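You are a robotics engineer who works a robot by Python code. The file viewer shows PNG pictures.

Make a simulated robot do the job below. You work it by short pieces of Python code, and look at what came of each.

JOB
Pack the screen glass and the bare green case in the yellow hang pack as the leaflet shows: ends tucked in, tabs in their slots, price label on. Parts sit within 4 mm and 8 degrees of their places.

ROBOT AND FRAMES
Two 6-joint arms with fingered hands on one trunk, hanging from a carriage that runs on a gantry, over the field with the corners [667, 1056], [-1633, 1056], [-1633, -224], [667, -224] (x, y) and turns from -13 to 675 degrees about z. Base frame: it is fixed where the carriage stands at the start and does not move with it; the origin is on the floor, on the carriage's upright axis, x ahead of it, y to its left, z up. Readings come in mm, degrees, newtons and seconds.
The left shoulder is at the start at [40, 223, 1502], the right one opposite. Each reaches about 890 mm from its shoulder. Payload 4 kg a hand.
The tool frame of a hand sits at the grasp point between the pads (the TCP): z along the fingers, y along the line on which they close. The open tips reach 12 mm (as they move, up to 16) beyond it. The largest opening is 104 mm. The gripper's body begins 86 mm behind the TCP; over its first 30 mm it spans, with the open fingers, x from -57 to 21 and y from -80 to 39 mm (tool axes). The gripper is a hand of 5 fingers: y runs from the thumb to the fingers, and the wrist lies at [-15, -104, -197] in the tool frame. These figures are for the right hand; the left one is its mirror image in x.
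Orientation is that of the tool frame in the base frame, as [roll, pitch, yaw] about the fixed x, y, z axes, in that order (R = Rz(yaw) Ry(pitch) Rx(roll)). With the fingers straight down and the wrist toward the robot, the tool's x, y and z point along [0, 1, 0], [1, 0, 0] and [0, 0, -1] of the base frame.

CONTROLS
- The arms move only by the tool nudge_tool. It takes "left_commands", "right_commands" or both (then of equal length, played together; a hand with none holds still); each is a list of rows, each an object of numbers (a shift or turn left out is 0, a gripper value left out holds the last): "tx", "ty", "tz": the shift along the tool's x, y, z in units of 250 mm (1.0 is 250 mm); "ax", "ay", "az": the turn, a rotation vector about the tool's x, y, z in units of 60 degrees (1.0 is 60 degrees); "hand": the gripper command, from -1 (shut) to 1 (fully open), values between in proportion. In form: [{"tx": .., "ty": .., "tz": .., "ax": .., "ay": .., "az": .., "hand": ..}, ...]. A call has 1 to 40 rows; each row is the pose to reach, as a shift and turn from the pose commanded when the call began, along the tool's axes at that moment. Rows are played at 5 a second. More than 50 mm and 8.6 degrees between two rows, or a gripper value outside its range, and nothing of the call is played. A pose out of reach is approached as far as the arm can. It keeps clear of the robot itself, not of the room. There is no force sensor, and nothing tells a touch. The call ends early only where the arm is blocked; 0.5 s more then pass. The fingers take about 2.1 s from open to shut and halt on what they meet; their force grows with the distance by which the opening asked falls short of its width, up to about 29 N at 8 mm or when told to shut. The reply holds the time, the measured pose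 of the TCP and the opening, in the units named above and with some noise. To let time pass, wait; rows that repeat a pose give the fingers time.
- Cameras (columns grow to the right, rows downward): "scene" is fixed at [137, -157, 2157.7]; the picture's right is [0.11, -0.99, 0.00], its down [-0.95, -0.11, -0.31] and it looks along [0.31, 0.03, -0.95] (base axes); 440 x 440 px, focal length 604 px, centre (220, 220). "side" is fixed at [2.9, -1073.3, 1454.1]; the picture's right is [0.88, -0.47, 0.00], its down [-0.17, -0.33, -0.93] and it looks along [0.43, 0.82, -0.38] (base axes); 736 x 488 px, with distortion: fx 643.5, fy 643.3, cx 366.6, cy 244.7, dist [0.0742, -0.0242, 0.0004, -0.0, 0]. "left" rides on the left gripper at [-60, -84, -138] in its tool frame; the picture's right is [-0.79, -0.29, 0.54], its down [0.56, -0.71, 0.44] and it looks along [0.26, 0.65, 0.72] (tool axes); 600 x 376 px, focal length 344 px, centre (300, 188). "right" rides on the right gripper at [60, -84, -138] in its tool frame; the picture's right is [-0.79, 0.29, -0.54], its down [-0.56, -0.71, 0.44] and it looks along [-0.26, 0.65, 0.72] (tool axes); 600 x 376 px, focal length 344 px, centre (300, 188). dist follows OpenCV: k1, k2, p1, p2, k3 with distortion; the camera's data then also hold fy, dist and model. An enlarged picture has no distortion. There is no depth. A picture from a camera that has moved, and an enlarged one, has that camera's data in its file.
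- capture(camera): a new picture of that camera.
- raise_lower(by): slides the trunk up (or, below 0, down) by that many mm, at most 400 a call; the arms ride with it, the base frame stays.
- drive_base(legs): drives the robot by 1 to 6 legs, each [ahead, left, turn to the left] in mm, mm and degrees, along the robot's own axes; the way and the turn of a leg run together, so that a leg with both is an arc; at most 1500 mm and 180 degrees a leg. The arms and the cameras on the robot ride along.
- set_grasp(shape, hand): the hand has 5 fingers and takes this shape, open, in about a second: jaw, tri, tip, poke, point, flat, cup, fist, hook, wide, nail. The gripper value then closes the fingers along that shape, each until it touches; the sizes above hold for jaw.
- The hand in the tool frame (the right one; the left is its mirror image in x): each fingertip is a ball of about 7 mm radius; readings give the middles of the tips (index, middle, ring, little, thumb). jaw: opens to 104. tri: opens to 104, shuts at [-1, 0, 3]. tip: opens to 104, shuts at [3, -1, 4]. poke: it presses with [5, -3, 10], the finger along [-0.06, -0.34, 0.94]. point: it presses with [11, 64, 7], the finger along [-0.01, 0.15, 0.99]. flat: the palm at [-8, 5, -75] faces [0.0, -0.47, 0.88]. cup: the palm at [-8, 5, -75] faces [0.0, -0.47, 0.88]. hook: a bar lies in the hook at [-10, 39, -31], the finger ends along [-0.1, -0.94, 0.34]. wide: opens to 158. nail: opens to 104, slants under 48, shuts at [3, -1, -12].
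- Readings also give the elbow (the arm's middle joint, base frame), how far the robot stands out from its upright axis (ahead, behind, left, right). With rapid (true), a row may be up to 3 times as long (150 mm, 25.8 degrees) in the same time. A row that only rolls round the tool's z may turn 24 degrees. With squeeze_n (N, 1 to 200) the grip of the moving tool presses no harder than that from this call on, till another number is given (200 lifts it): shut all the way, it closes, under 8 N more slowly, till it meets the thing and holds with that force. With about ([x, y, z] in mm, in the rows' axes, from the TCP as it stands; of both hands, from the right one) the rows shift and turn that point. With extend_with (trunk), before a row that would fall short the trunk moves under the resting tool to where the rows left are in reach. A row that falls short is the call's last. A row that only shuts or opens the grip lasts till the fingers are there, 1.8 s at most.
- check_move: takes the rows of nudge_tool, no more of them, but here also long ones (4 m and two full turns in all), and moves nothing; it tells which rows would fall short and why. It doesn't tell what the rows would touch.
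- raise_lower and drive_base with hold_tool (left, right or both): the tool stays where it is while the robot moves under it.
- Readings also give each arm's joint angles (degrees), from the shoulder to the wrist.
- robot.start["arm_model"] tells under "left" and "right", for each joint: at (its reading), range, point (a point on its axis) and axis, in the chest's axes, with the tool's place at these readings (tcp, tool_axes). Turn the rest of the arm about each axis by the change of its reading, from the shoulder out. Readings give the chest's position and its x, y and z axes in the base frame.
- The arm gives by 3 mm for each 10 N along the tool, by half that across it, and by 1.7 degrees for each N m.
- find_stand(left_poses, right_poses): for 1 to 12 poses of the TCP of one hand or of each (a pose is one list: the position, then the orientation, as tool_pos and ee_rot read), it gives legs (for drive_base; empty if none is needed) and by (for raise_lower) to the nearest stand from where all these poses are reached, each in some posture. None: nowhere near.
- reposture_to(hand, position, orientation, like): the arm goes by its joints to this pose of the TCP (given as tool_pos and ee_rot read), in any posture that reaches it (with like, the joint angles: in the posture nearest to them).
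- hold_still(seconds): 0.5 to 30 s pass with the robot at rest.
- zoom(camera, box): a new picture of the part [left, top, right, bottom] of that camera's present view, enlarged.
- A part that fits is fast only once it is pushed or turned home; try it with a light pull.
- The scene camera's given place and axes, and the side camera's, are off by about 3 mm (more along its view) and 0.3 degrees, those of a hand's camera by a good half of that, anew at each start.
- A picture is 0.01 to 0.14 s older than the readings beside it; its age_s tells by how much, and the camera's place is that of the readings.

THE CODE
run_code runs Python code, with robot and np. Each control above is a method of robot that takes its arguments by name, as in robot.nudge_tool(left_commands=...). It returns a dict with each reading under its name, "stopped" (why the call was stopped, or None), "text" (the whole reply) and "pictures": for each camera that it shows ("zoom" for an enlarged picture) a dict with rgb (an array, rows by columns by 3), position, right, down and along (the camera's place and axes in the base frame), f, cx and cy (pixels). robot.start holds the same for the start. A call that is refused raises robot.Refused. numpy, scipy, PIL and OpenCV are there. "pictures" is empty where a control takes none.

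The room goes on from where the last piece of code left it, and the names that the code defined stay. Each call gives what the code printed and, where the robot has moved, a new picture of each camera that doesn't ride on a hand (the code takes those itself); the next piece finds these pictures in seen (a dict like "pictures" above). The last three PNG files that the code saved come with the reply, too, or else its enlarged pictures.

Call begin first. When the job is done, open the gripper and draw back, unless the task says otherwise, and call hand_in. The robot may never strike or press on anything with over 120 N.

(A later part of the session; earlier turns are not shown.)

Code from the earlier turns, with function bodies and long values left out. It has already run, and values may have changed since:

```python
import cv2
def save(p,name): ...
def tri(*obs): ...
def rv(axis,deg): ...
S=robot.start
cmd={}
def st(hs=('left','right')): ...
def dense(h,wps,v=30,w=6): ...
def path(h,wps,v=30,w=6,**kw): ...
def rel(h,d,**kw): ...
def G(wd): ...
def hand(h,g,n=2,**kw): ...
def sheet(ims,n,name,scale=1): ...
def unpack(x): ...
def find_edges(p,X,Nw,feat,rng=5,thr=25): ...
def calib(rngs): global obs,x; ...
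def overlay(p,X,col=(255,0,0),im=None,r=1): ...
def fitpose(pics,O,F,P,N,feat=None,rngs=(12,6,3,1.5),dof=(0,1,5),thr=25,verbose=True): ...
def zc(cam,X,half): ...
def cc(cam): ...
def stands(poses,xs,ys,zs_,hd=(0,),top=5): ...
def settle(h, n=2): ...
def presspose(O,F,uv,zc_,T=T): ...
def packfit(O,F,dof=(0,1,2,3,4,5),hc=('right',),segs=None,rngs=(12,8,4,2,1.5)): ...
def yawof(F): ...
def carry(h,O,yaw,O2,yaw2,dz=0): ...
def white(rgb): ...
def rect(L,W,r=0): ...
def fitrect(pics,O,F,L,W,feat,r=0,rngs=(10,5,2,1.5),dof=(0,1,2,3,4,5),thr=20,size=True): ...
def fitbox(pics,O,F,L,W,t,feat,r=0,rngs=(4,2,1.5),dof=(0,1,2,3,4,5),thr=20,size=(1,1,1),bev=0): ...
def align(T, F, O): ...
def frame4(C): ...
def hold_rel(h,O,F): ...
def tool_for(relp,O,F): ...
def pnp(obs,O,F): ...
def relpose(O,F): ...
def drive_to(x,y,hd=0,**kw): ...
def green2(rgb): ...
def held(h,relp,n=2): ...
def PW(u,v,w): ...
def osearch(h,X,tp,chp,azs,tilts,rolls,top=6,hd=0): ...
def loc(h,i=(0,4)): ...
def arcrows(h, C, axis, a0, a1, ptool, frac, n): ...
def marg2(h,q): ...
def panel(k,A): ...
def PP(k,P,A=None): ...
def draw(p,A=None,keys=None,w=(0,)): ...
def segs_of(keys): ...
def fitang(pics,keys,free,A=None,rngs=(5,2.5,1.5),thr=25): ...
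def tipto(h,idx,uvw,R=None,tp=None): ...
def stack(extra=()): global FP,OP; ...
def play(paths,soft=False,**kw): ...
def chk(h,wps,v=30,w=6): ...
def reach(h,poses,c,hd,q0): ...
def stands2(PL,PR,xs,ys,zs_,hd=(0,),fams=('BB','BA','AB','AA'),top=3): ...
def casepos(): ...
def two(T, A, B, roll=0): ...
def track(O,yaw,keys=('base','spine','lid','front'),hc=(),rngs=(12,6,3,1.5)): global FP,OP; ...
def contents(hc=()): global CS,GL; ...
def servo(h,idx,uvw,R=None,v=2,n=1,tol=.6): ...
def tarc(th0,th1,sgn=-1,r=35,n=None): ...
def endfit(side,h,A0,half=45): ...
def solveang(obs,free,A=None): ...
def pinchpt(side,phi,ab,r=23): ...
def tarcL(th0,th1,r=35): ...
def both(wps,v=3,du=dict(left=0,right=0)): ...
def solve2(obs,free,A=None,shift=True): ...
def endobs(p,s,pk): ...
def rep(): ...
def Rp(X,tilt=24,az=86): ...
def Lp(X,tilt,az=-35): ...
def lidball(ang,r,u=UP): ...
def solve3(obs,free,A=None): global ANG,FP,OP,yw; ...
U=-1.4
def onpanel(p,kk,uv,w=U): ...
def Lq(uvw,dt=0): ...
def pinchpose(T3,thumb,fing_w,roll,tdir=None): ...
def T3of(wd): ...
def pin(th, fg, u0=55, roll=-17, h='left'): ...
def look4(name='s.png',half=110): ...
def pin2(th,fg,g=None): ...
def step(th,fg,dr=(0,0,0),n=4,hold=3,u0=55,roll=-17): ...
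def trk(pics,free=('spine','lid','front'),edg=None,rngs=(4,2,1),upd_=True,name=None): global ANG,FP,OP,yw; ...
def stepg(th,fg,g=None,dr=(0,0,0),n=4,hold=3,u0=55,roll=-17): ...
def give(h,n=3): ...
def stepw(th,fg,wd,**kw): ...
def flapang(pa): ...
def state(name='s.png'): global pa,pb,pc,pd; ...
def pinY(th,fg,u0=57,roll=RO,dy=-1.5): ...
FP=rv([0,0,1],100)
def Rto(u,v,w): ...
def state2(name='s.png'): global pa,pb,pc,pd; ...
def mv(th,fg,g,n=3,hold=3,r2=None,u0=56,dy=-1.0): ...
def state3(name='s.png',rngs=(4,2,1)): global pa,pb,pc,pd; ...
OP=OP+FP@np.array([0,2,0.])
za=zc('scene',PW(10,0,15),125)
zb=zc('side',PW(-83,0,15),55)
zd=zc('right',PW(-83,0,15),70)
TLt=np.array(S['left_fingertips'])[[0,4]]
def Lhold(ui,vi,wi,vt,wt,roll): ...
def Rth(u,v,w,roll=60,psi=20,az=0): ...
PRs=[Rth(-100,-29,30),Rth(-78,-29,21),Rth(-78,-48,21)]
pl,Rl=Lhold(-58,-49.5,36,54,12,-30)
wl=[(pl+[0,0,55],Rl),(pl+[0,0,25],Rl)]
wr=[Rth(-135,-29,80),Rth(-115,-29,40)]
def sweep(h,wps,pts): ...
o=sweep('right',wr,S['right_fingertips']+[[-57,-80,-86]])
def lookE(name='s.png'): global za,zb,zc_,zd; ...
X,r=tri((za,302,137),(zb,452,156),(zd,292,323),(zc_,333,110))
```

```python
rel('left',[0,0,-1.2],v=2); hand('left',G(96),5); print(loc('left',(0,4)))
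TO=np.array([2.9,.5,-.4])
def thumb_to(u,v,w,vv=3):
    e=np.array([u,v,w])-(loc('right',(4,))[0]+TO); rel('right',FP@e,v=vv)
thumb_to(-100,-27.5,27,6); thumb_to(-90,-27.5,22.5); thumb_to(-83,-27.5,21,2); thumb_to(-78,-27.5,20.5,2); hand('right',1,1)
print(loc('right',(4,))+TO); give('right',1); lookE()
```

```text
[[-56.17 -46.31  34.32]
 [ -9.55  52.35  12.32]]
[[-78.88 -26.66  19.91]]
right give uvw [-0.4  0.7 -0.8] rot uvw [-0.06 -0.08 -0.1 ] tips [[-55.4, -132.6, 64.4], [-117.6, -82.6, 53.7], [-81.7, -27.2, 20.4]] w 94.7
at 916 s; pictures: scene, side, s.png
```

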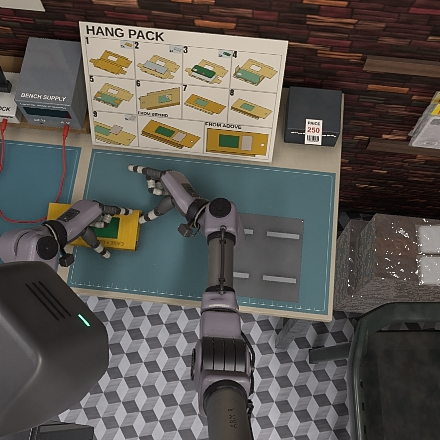

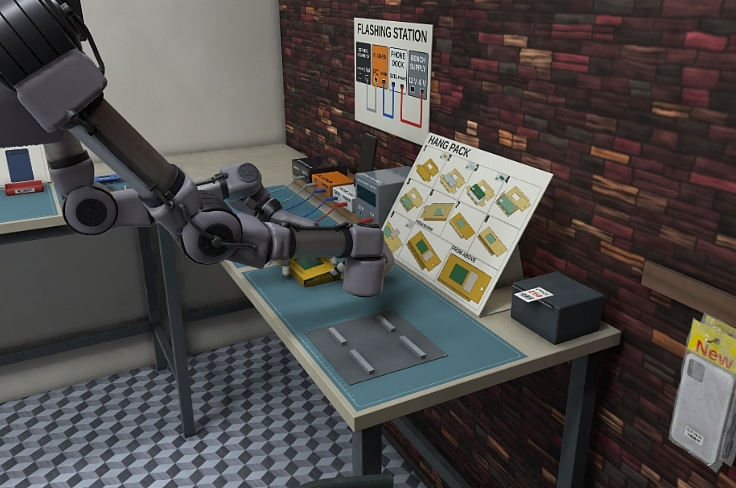

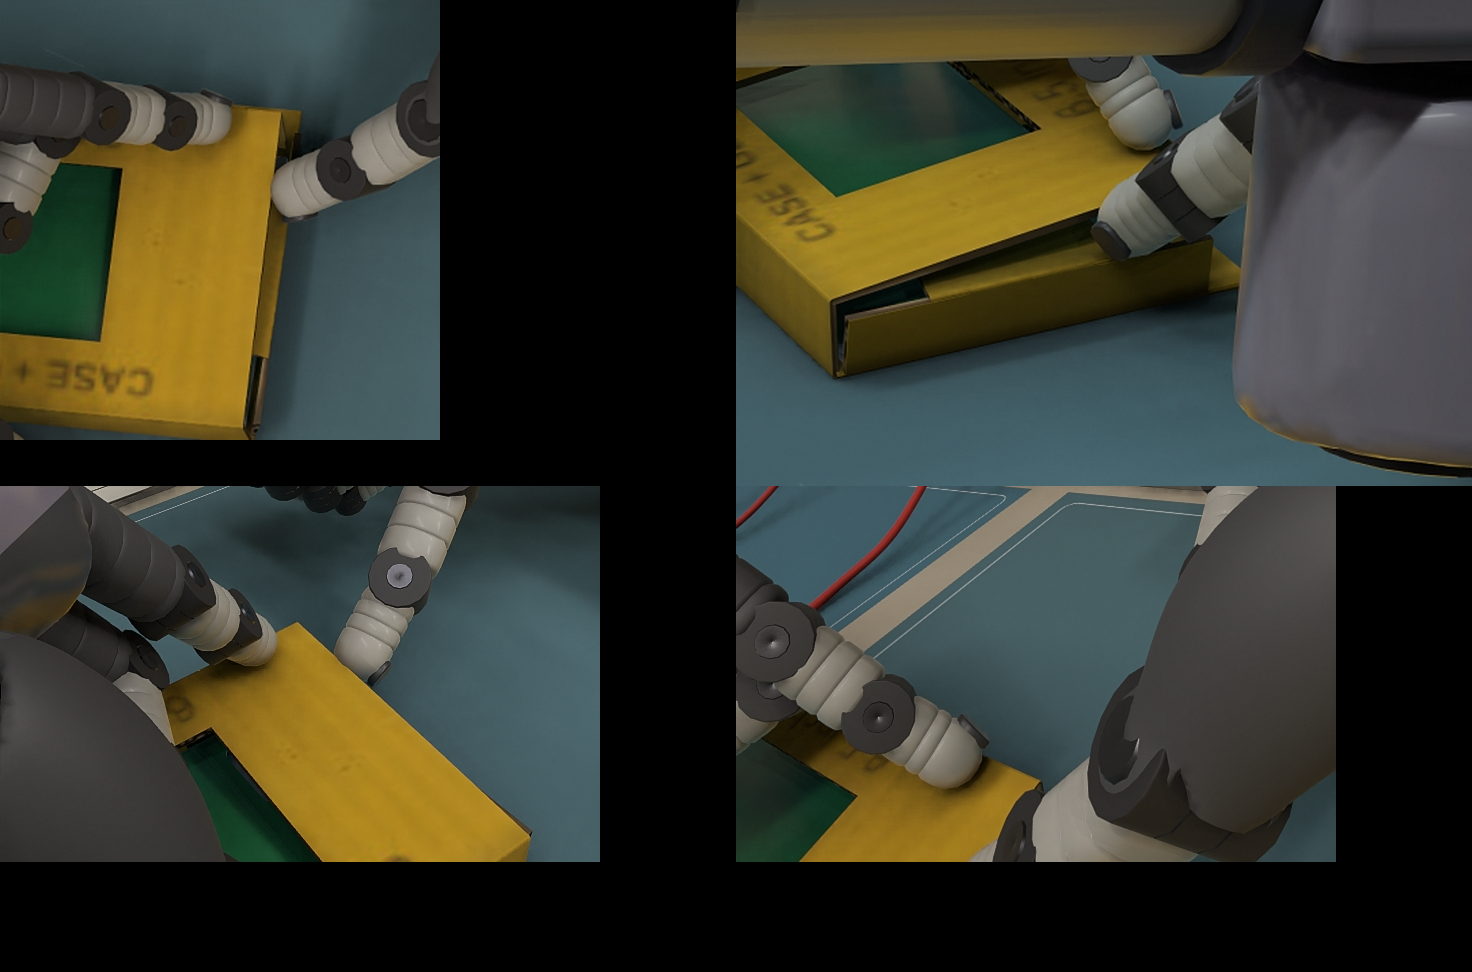

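```python
rel('right',FP@np.array([-22,0,10]),v=5)
rel('left',[0,0,14],g=1,v=3); hand('left',1,3)
OP=OP+FP@np.array([7,-7,0.]); lookE()
pa=zc('scene',PW(-10,0,15),110); save(cv2.resize(pa['rgb'],None,fx=2,fy=2,interpolation=cv2.INTER_CUBIC),'a.png')
```

```text
at 922 s; pictures: scene, side, s.png, a.png
```

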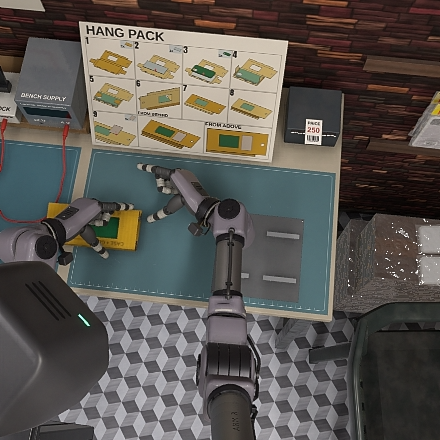

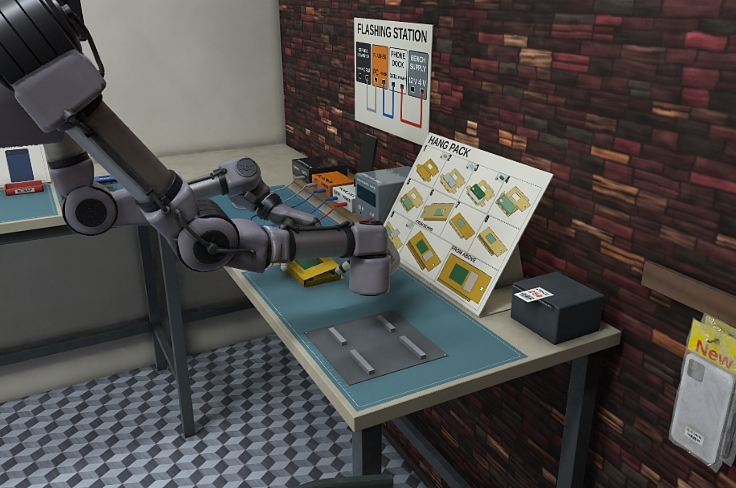

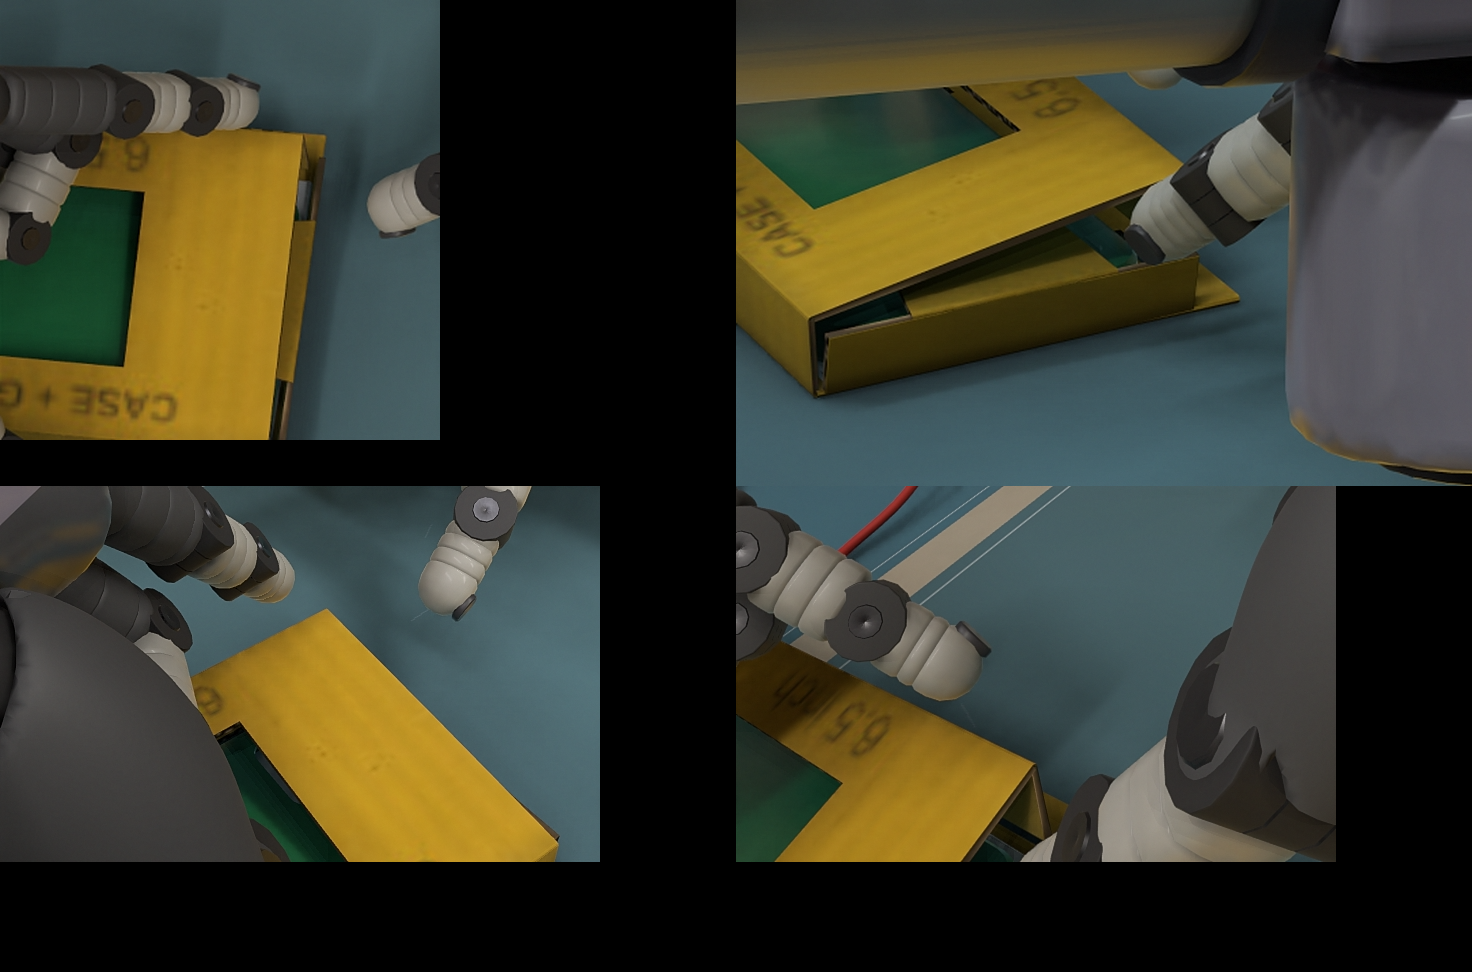

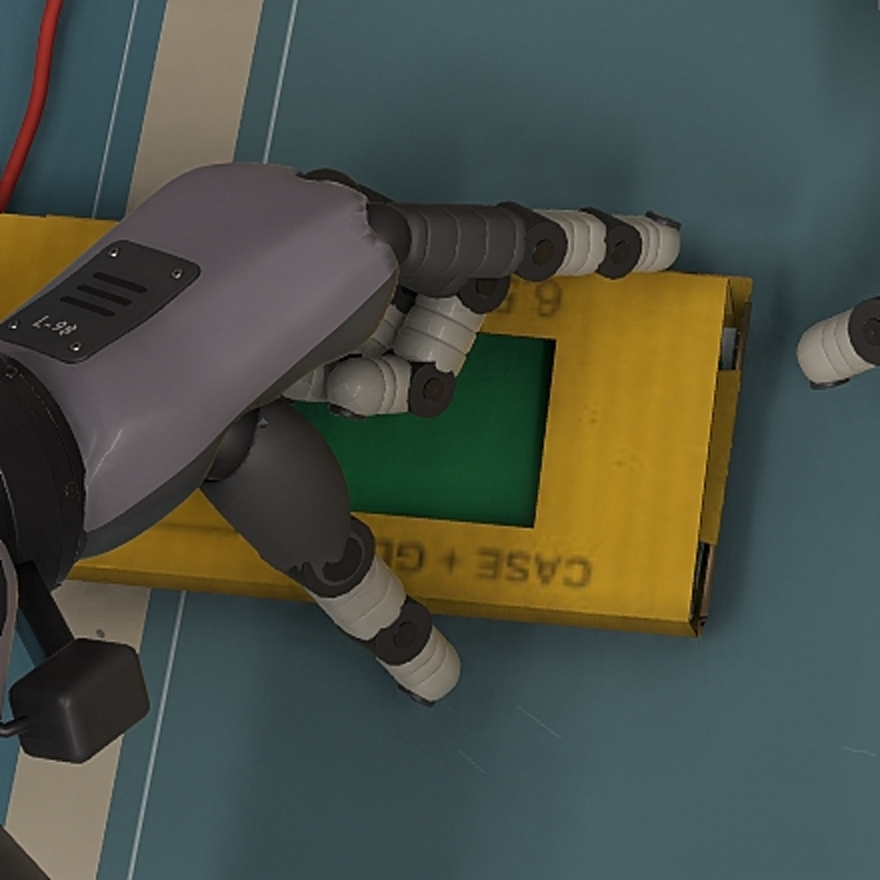

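```python
obs=[(pa,'lid',[-83,145.6,U],(364,138.5)),(pa,'lid',[-41.1,126.4,U],(278,170)),(pa,'lid',[-41.1,78.65,U],(267,263.5)),(pa,'base',[-83.6,-51.85,0],(376.5,138.5)),(pa,'spine',[-83,59.4,U],(344.5,311.5)),(pa,'spine',[-83,42.9,U],(349.5,318.5)),
(zb,'spine',[-83,59.4,U],(74,320)),(zb,'spine',[-83,42.9,U],(80,397)),(zb,'base',[-83.6,-51.85,0],(504,298)),(zb,'lid',[-41.1,78.65,U],(80,208)),(zb,'lid',[-41.1,126.4,U],(284,131)),(zd,'lid',[-83,145.6,U],(299,279)),(zc_,'lid',[-83,145.6,U],(327,123))]
solve3(obs,['spine','lid'])
print('hinge',((PP('lid',[[0,145.6,-.7]])-OP)@FP).round(1),loc('left',(0,4)),loc('right',(4,)))
X,r=tri((za,302,137),(zd,299,279),(zc_,327,123)); print('lid corner',((X-OP)@FP).round(1),r)
X,r=tri((za,394,205),(zb,426,226),(zc_,447,101)); print('thumb',((X-OP)@FP).round(1),r,loc('right',(4,)))
```

```text
[500.4  160.07 863.4 ] 91.2 {'spine': 88.0, 'lid': 83.6} res [0.4 0.4 0.5 0.5 0.3 0.2 0.  0.6 0.3 0.3 0.8 0.5 2. ]
hinge [[ -0.  -41.8  28.4]] [[-67.58 -42.9   47.41]
 [-23.28  64.07  23.05]] [[-111.92  -23.92   33.32]]
lid corner [-82.  -42.2  28.1] [0.7, 0.4, 1.1]
thumb [-109.6  -22.8   33. ] [1.0, 1.5, 1.2] [[-111.92  -23.92   33.32]]
at 922 s; pictures: none, as the robot has not moved
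```

```python
def Lhold2(I,T,roll=-30,wd=104):
    Tt=TLt.copy(); Tt[0,1]-=(104-wd)/2; Tt[1,1]+=(104-wd)/2
    I=PW(*I);T=PW(*T); p,R=two(Tt,I,T,roll); e=(I+T)/2-(p+R@Tt.mean(0)); return p+e,R
I0=np.array([-62,-48.3,24.]); T0=np.array([-12,50.6,10.5])
p,R=Lhold2(I0,T0); print(((TLt@R.T+p-OP)@FP).round(1))
print(chk('left',[(p+[0,0,22],R),(p,R)]))
path('left',[(p+[0,0,22],R)],v=6,w=3); print(loc('left',(0,4)))
e=np.array([(I0+T0)/2+[0,0,22]])[0]-loc('left',(0,4)).mean(0); print('corr',e); LC=FP@e
path('left',[(p+LC+[0,0,22],R),(p+LC,R)],v=4); hand('left',1,1); print(loc('left',(0,4)))
lookE()
```

```text
[[-63.1 -50.5  24.3]
 [-10.9  52.8  10.2]]
left margin 6.5 end q [ 10.  -3.   0.  88.  37. -67. -16.]
True
[[-62.49 -51.48  46.81]
 [ -9.59  53.35  32.29]]
corr [-0.96  0.22 -0.3 ]
[[-66.23 -51.91  25.91]
 [-13.66  52.82  12.03]]
at 928 s; pictures: scene, side, s.png
```

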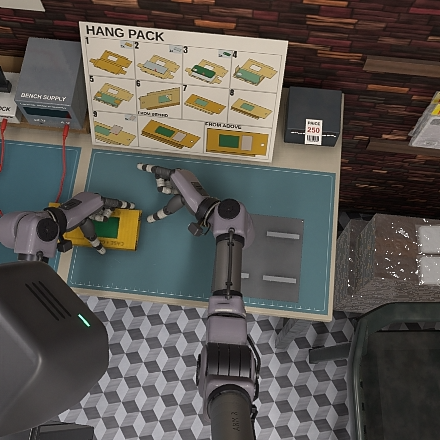

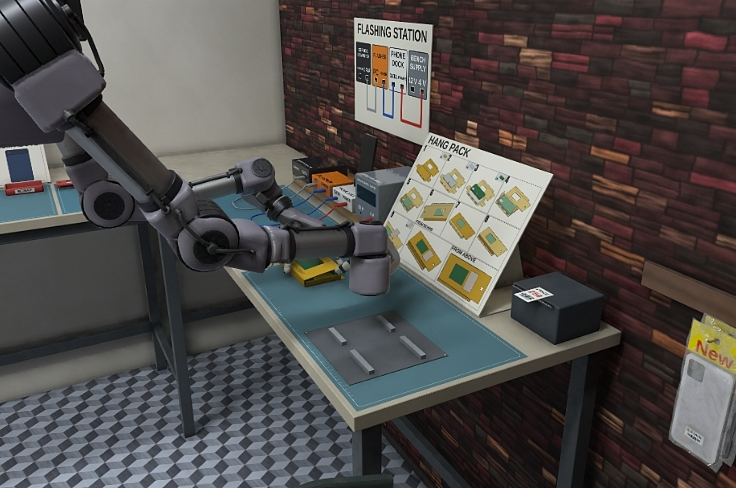

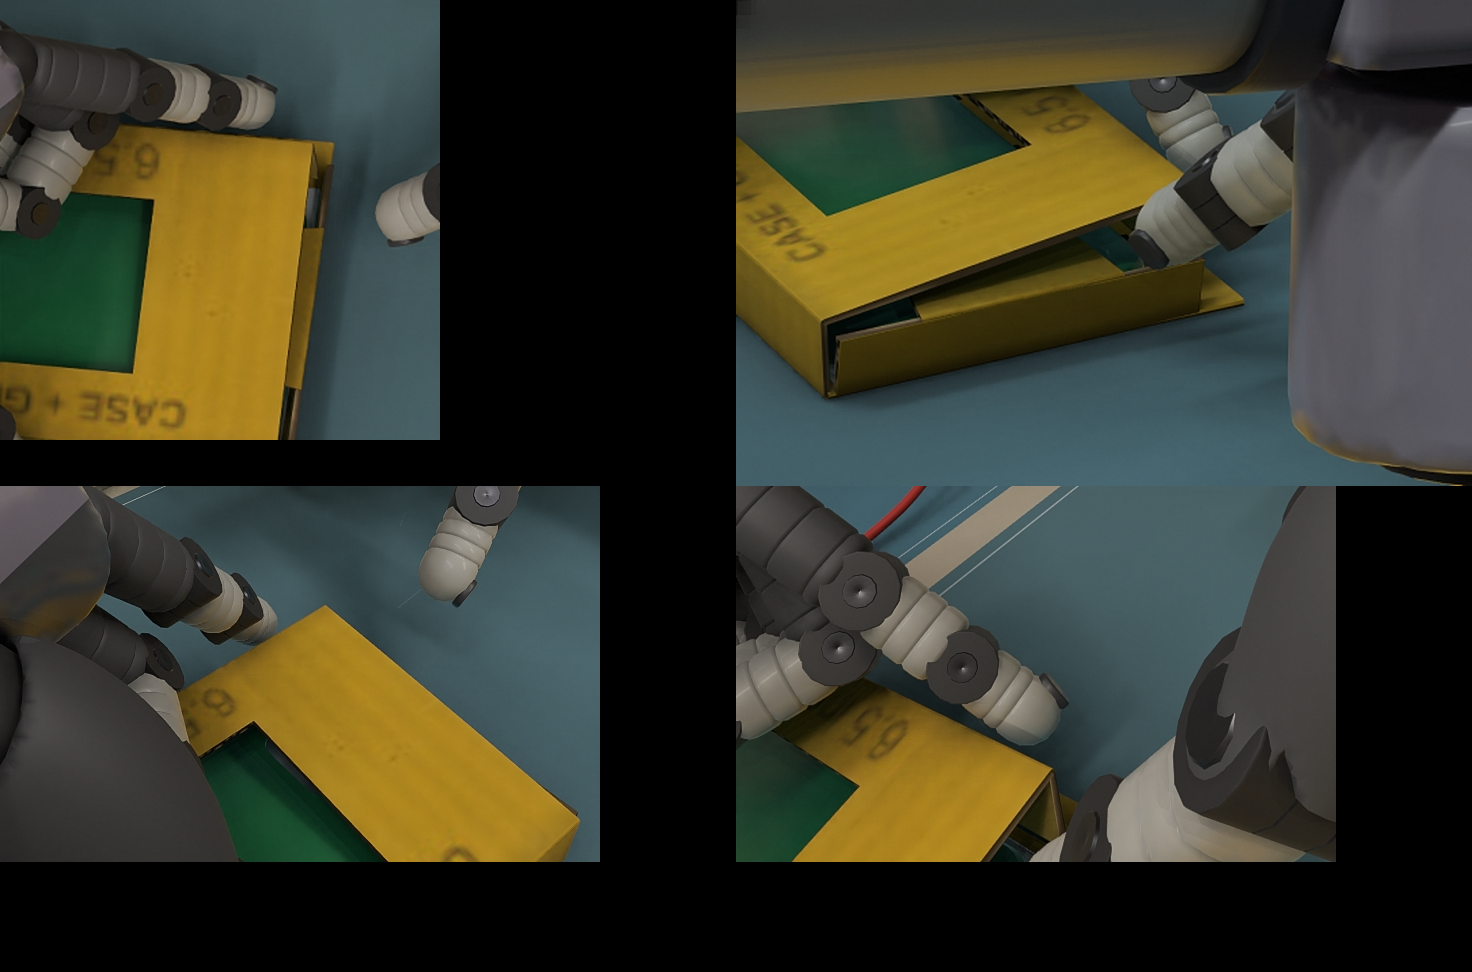

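```python
rel('left',FP@np.array([3,0.5,-3.2]),v=2); hand('left',G(96),6); print(loc('left',(0,4)))
def lidcorner():
    lookE()
lookE()
```

```text
[[-59.7  -46.71  19.89]
 [-10.49  51.42   7.35]]
at 933 s; pictures: scene, side, s.png
```

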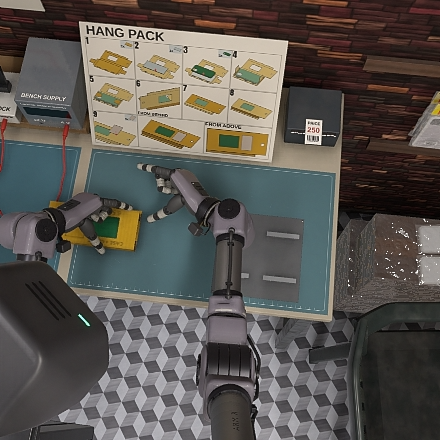

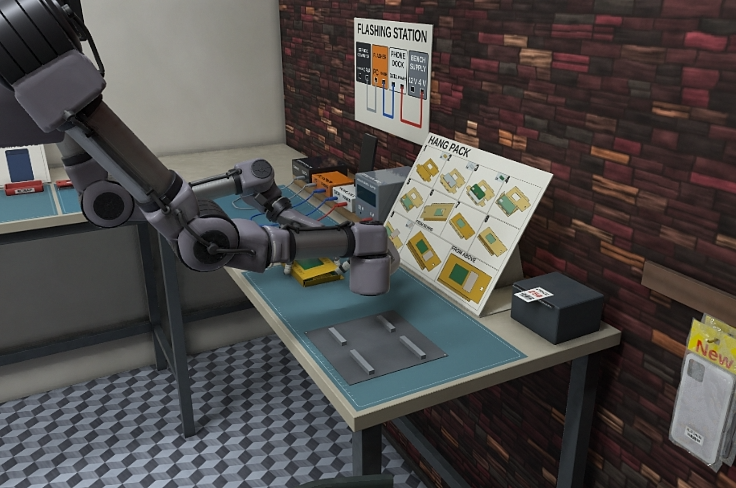

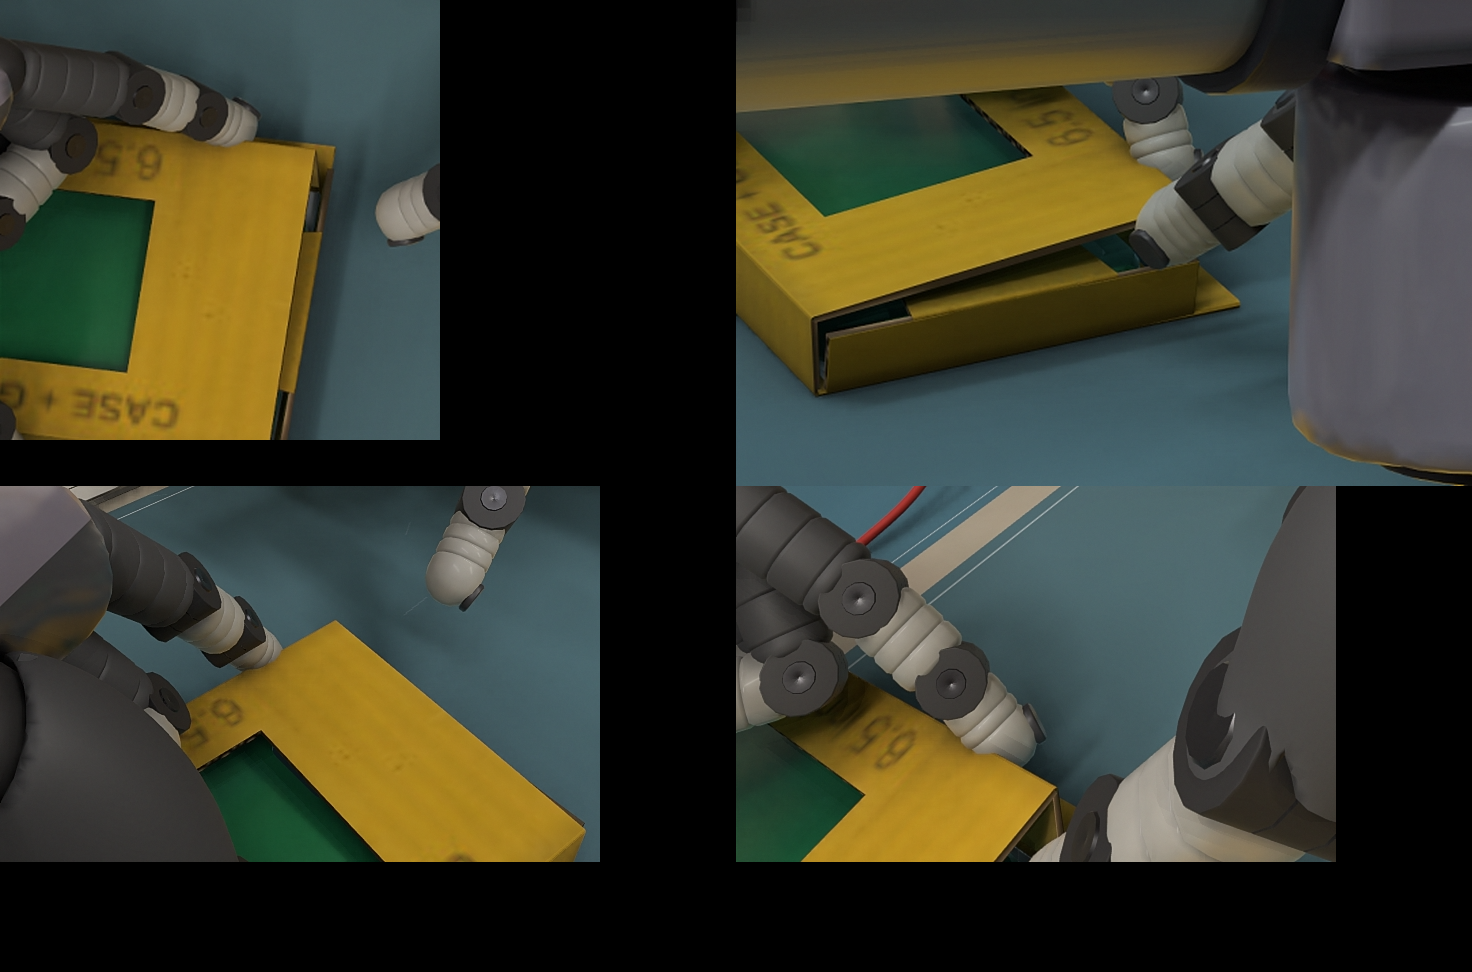

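```python
def swing(h,c,axis,ang,n=6):
    p,R=cmd[h]; c=np.array(c,float); rows=[]
    for k in range(n):
        Q=rv(axis,ang*(k+1)/n); rows.append((c+Q@(p-c),Q@R,None))
    play({h:rows+[rows[-1]]})
swing('left',PW(-10,44,14),FP[:,0],-8.3); print(loc('left',(0,4)))
lookE()
```

```text
[[-58.67 -44.63  31.35]
 [ -8.35  50.29   5.54]]
at 937 s; pictures: scene, side, s.png
```

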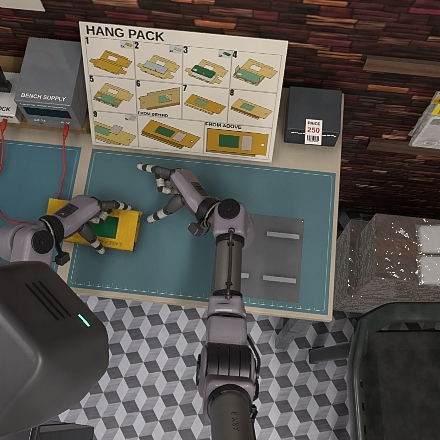

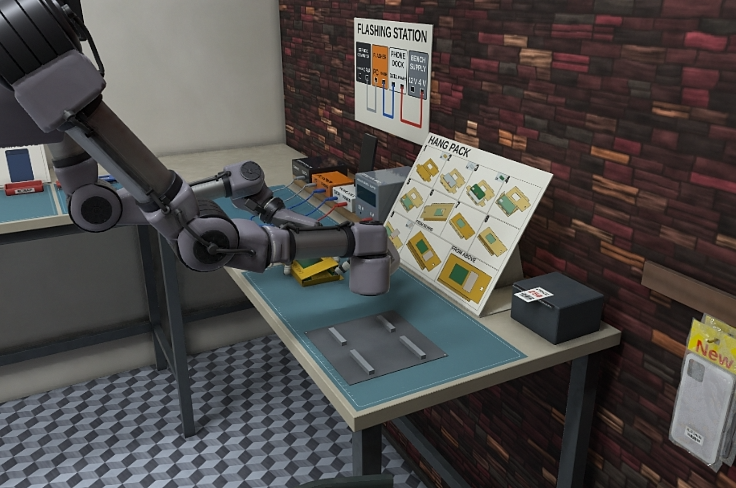

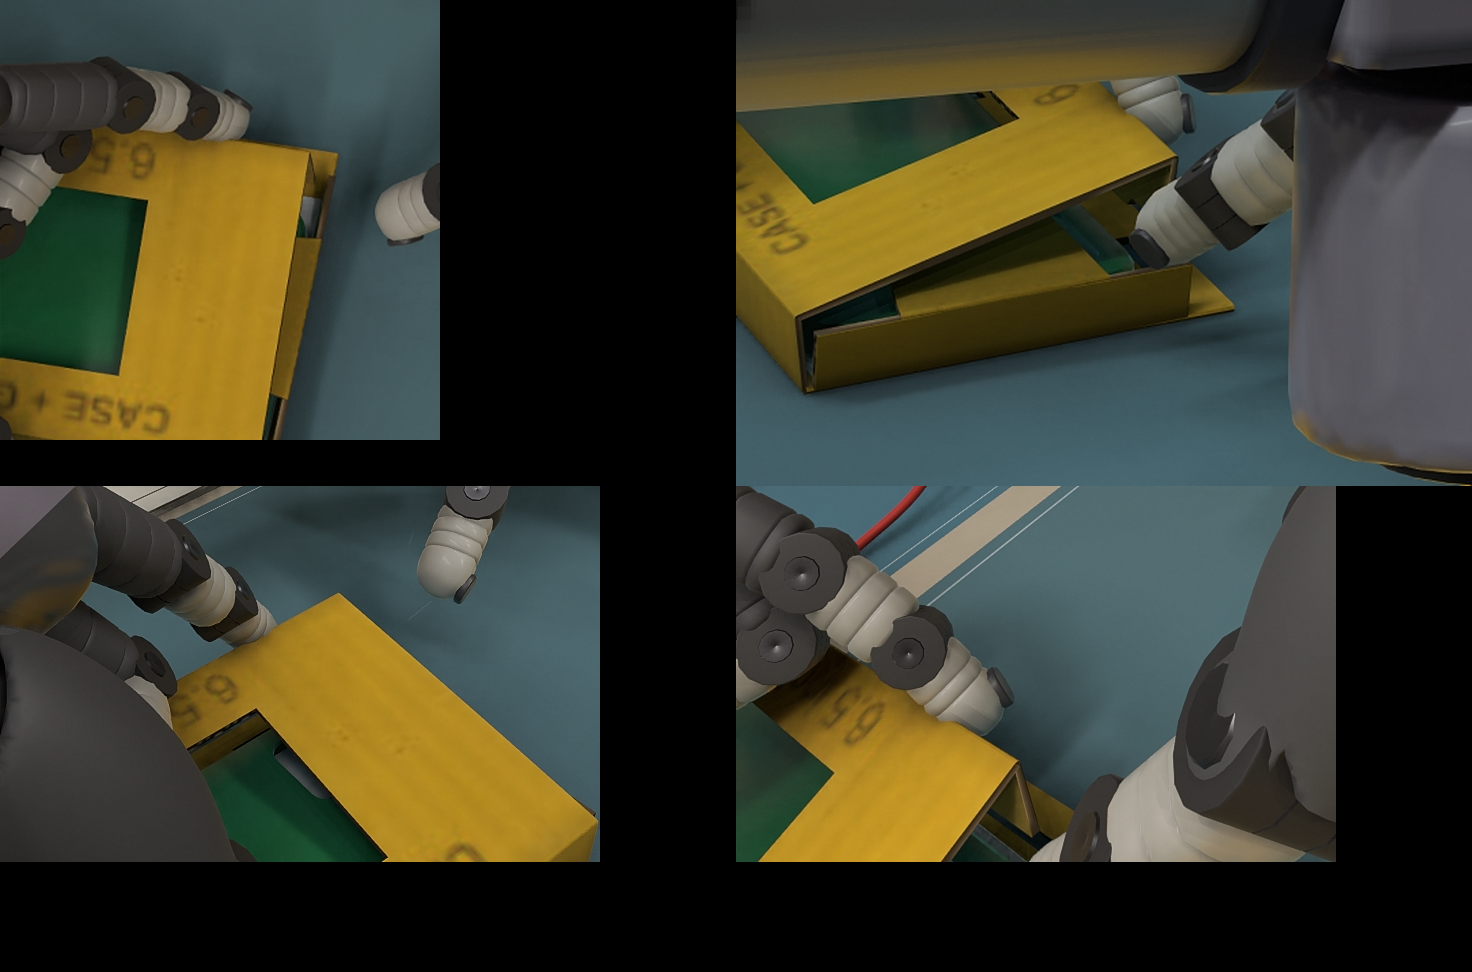

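```python
obs=[(za,'lid',[-83,145.6,U],(309,153)),(za,'lid',[-41.1,126.4,U],(147,200)),(za,'lid',[-41.1,78.65,U],(119,375)),(za,'base',[-83.6,-51.85,0],(338,153)),
(zb,'spine',[-83,59.4,U],(60,317)),(zb,'spine',[-83,42.9,U],(69,392)),(zb,'base',[-83.6,-51.85,0],(498,308)),(zb,'lid',[-41.1,78.65,U],(79,203)),(zb,'lid',[-41.1,126.4,U],(283,119)),(zb,'lid',[-83,145.6,U],(440,157)),(zd,'lid',[-83,145.6,U],(283,275)),(zc_,'lid',[-83,145.6,U],(339,107)),(zd,'front',[-83,160.65,U],(303,348))]
solve3(obs,['spine','lid','front'])
X,r=tri((za,309,153),(zd,283,275),(zc_,339,107),(zb,440,157)); print('lid corner',((X-OP)@FP).round(1),r)
print('flap corner',((PP('front',[[-83,160.65,0]])-OP)@FP).round(1))
X,r=tri((za,402,212),(zb,428,230),(zc_,446,86)); print('thumb',((X-OP)@FP).round(1),r,loc('right',(4,)))
```

```text
[502.88 161.59 863.4 ] 87.6 {'spine': 86.0, 'lid': 81.4, 'front': 116.6} res [0.2 0.2 0.5 0.2 0.4 0.2 0.4 0.3 0.6 0.8 0.4 1.4 0.7]
lid corner [-82.3 -40.   35.2] [0.5, 0.8, 0.8, 0.8]
flap corner [[-83.  -35.7  20.1]]
thumb [-109.8  -26.8   33.6] [1.1, 1.7, 0.9] [[-111.71  -28.57   33.42]]
at 937 s; pictures: none, as the robot has not moved
```

```python
TO=np.array([1.9,1.5,0.1])
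thumb_to(-96,-27.5,25,5); thumb_to(-88,-27.5,21.5); thumb_to(-82,-27.5,20.7,2); thumb_to(-78,-27.5,20.5,2); hand('right',1,1)
print(loc('right',(4,))+TO); give('right',1); lookE()
```

```text
[[-76.05 -30.77  22.07]]
right give uvw [-0.2 -1.1  0.6] rot uvw [ 0.11 -0.08  0.07] tips [[-40.6, -131.6, 64.6], [-107.7, -88.5, 54.0], [-77.9, -32.3, 22.0]] w 91.9
at 945 s; pictures: scene, side, s.png
```

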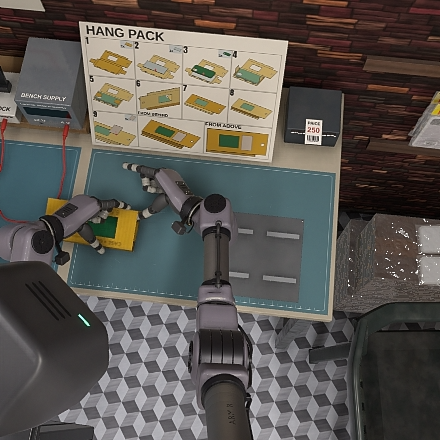

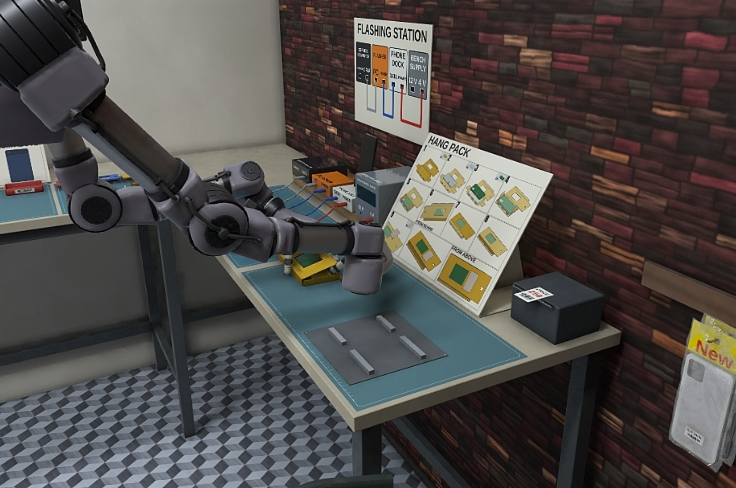

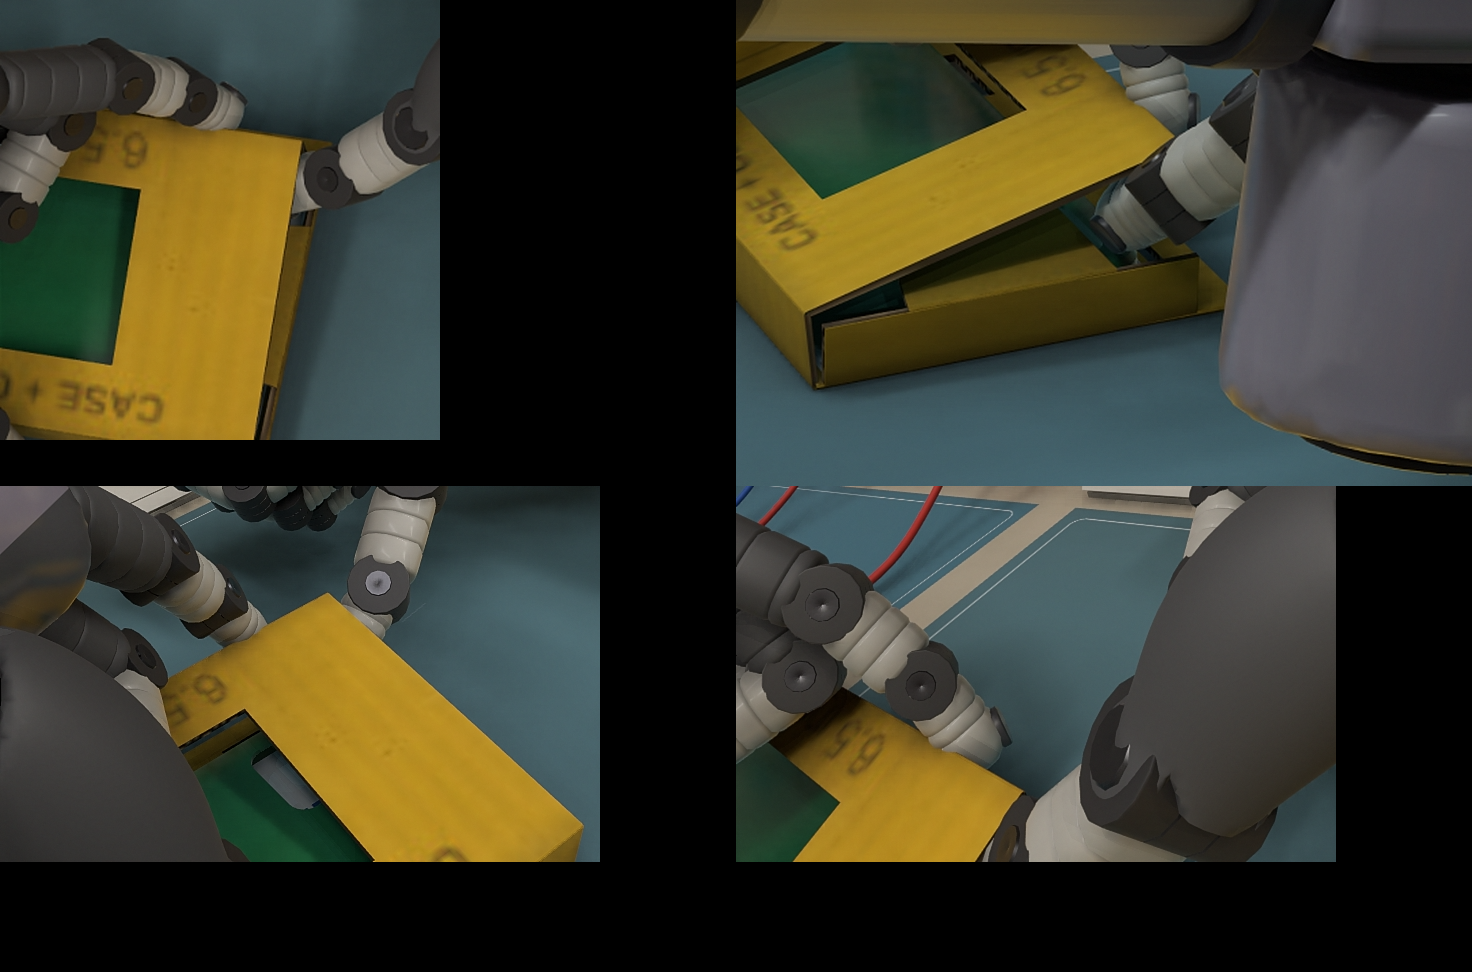

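```python
rel('right',FP@np.array([0,-7,0]),v=1.5); hand('right',1,2)
print(loc('right',(4,))+TO,loc('left',(0,4))); give('right',1); give('left',1); lookE()
```

```text
[[-75.82 -35.62  22.15]] [[-58.75 -47.21  35.98]
 [-14.08  50.81   8.07]]
right give uvw [-0.9 -1.1  0.4] rot uvw [ 0.06 -0.12 -0.02] tips [[-41.4, -138.6, 64.5], [-108.4, -95.4, 53.8], [-77.7, -37.1, 22.1]] w 94.2
left give uvw [ 0.2 -1.6  2.2] rot uvw [ 0.09 -0.03  0.36] tips [[-58.8, -47.2, 36.0], [2.2, -0.3, 58.7], [-15.0, 51.9, 7.8]] w 91.6
at 950 s; pictures: scene, side, s.png
```

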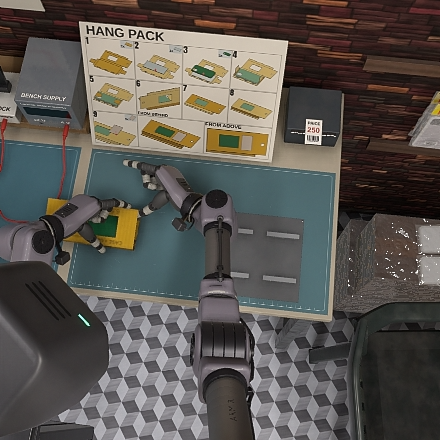

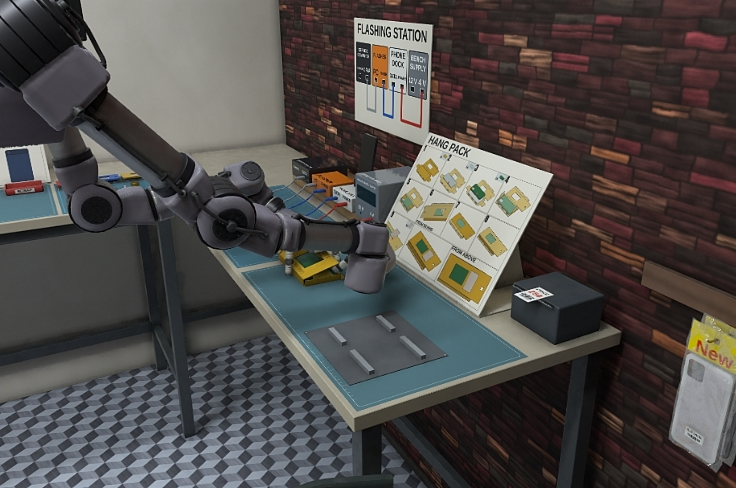

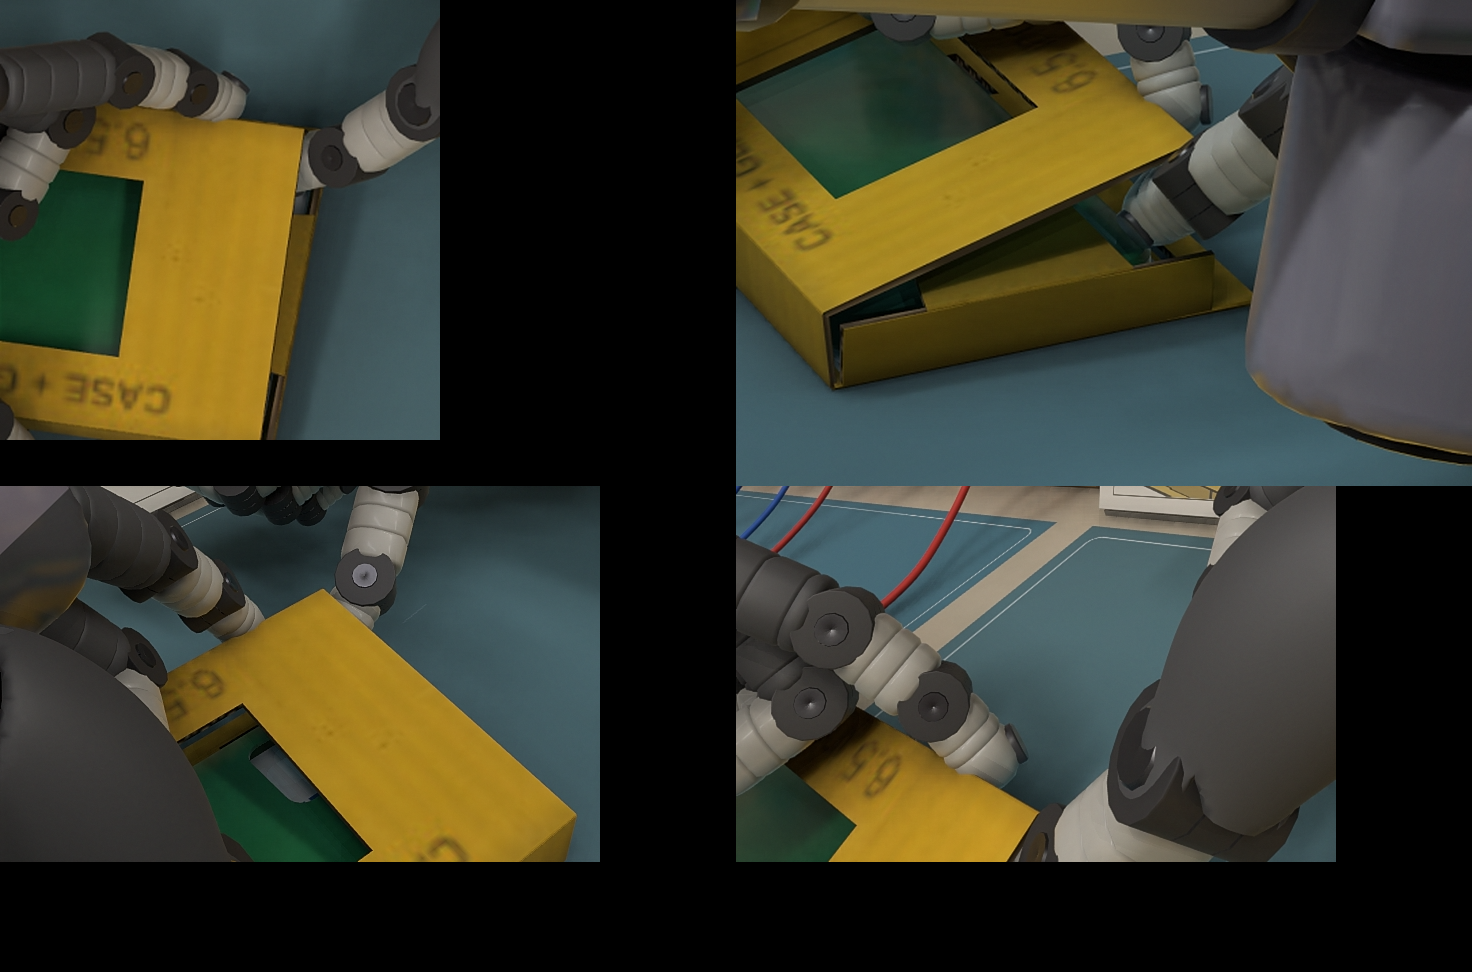

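```python
X,r=tri((za,304,128),(zc_,323,103),(zb,456,137)); print('lid corner',((X-OP)@FP).round(1),r)
n=5; l=cmd['left']; r_=cmd['right']; c=PW(-10,44,14)
L=[(c+rv(FP[:,0],1.2*(k+1)/n)@(l[0]-c),rv(FP[:,0],1.2*(k+1)/n)@l[1],None) for k in range(n)]; Rr=[(r_[0]+FP@np.array([0,-6,.5])*(k+1)/n,r_[1],None) for k in range(n)]
play({'left':L+L[-1:]*2,'right':Rr+Rr[-1:]*2})
print(loc('right',(4,))+TO,loc('left',(0,4))); give('right',1); give('left',1); lookE()
```

```text
lid corner [-79.8 -42.7  37.8] [1.6, 1.1, 1.2]
[[-75.2  -38.58  19.23]] [[-57.66 -49.41  34.05]
 [-15.71  50.02   8.2 ]]
right give uvw [ 0.1  1.1 -1.6] rot uvw [ 0.15 -0.04  0.05] tips [[-40.3, -142.4, 62.9], [-107.5, -99.3, 52.3], [-77.7, -40.4, 19.6]] w 94.5
left give uvw [-0.  -1.8  1.8] rot uvw [-0.25  0.13  0.9 ] tips [[-57.6, -49.6, 34.2], [2.1, -0.8, 57.2], [-15.8, 49.9, 8.3]] w 91.6
at 955 s; pictures: scene, side, s.png
```

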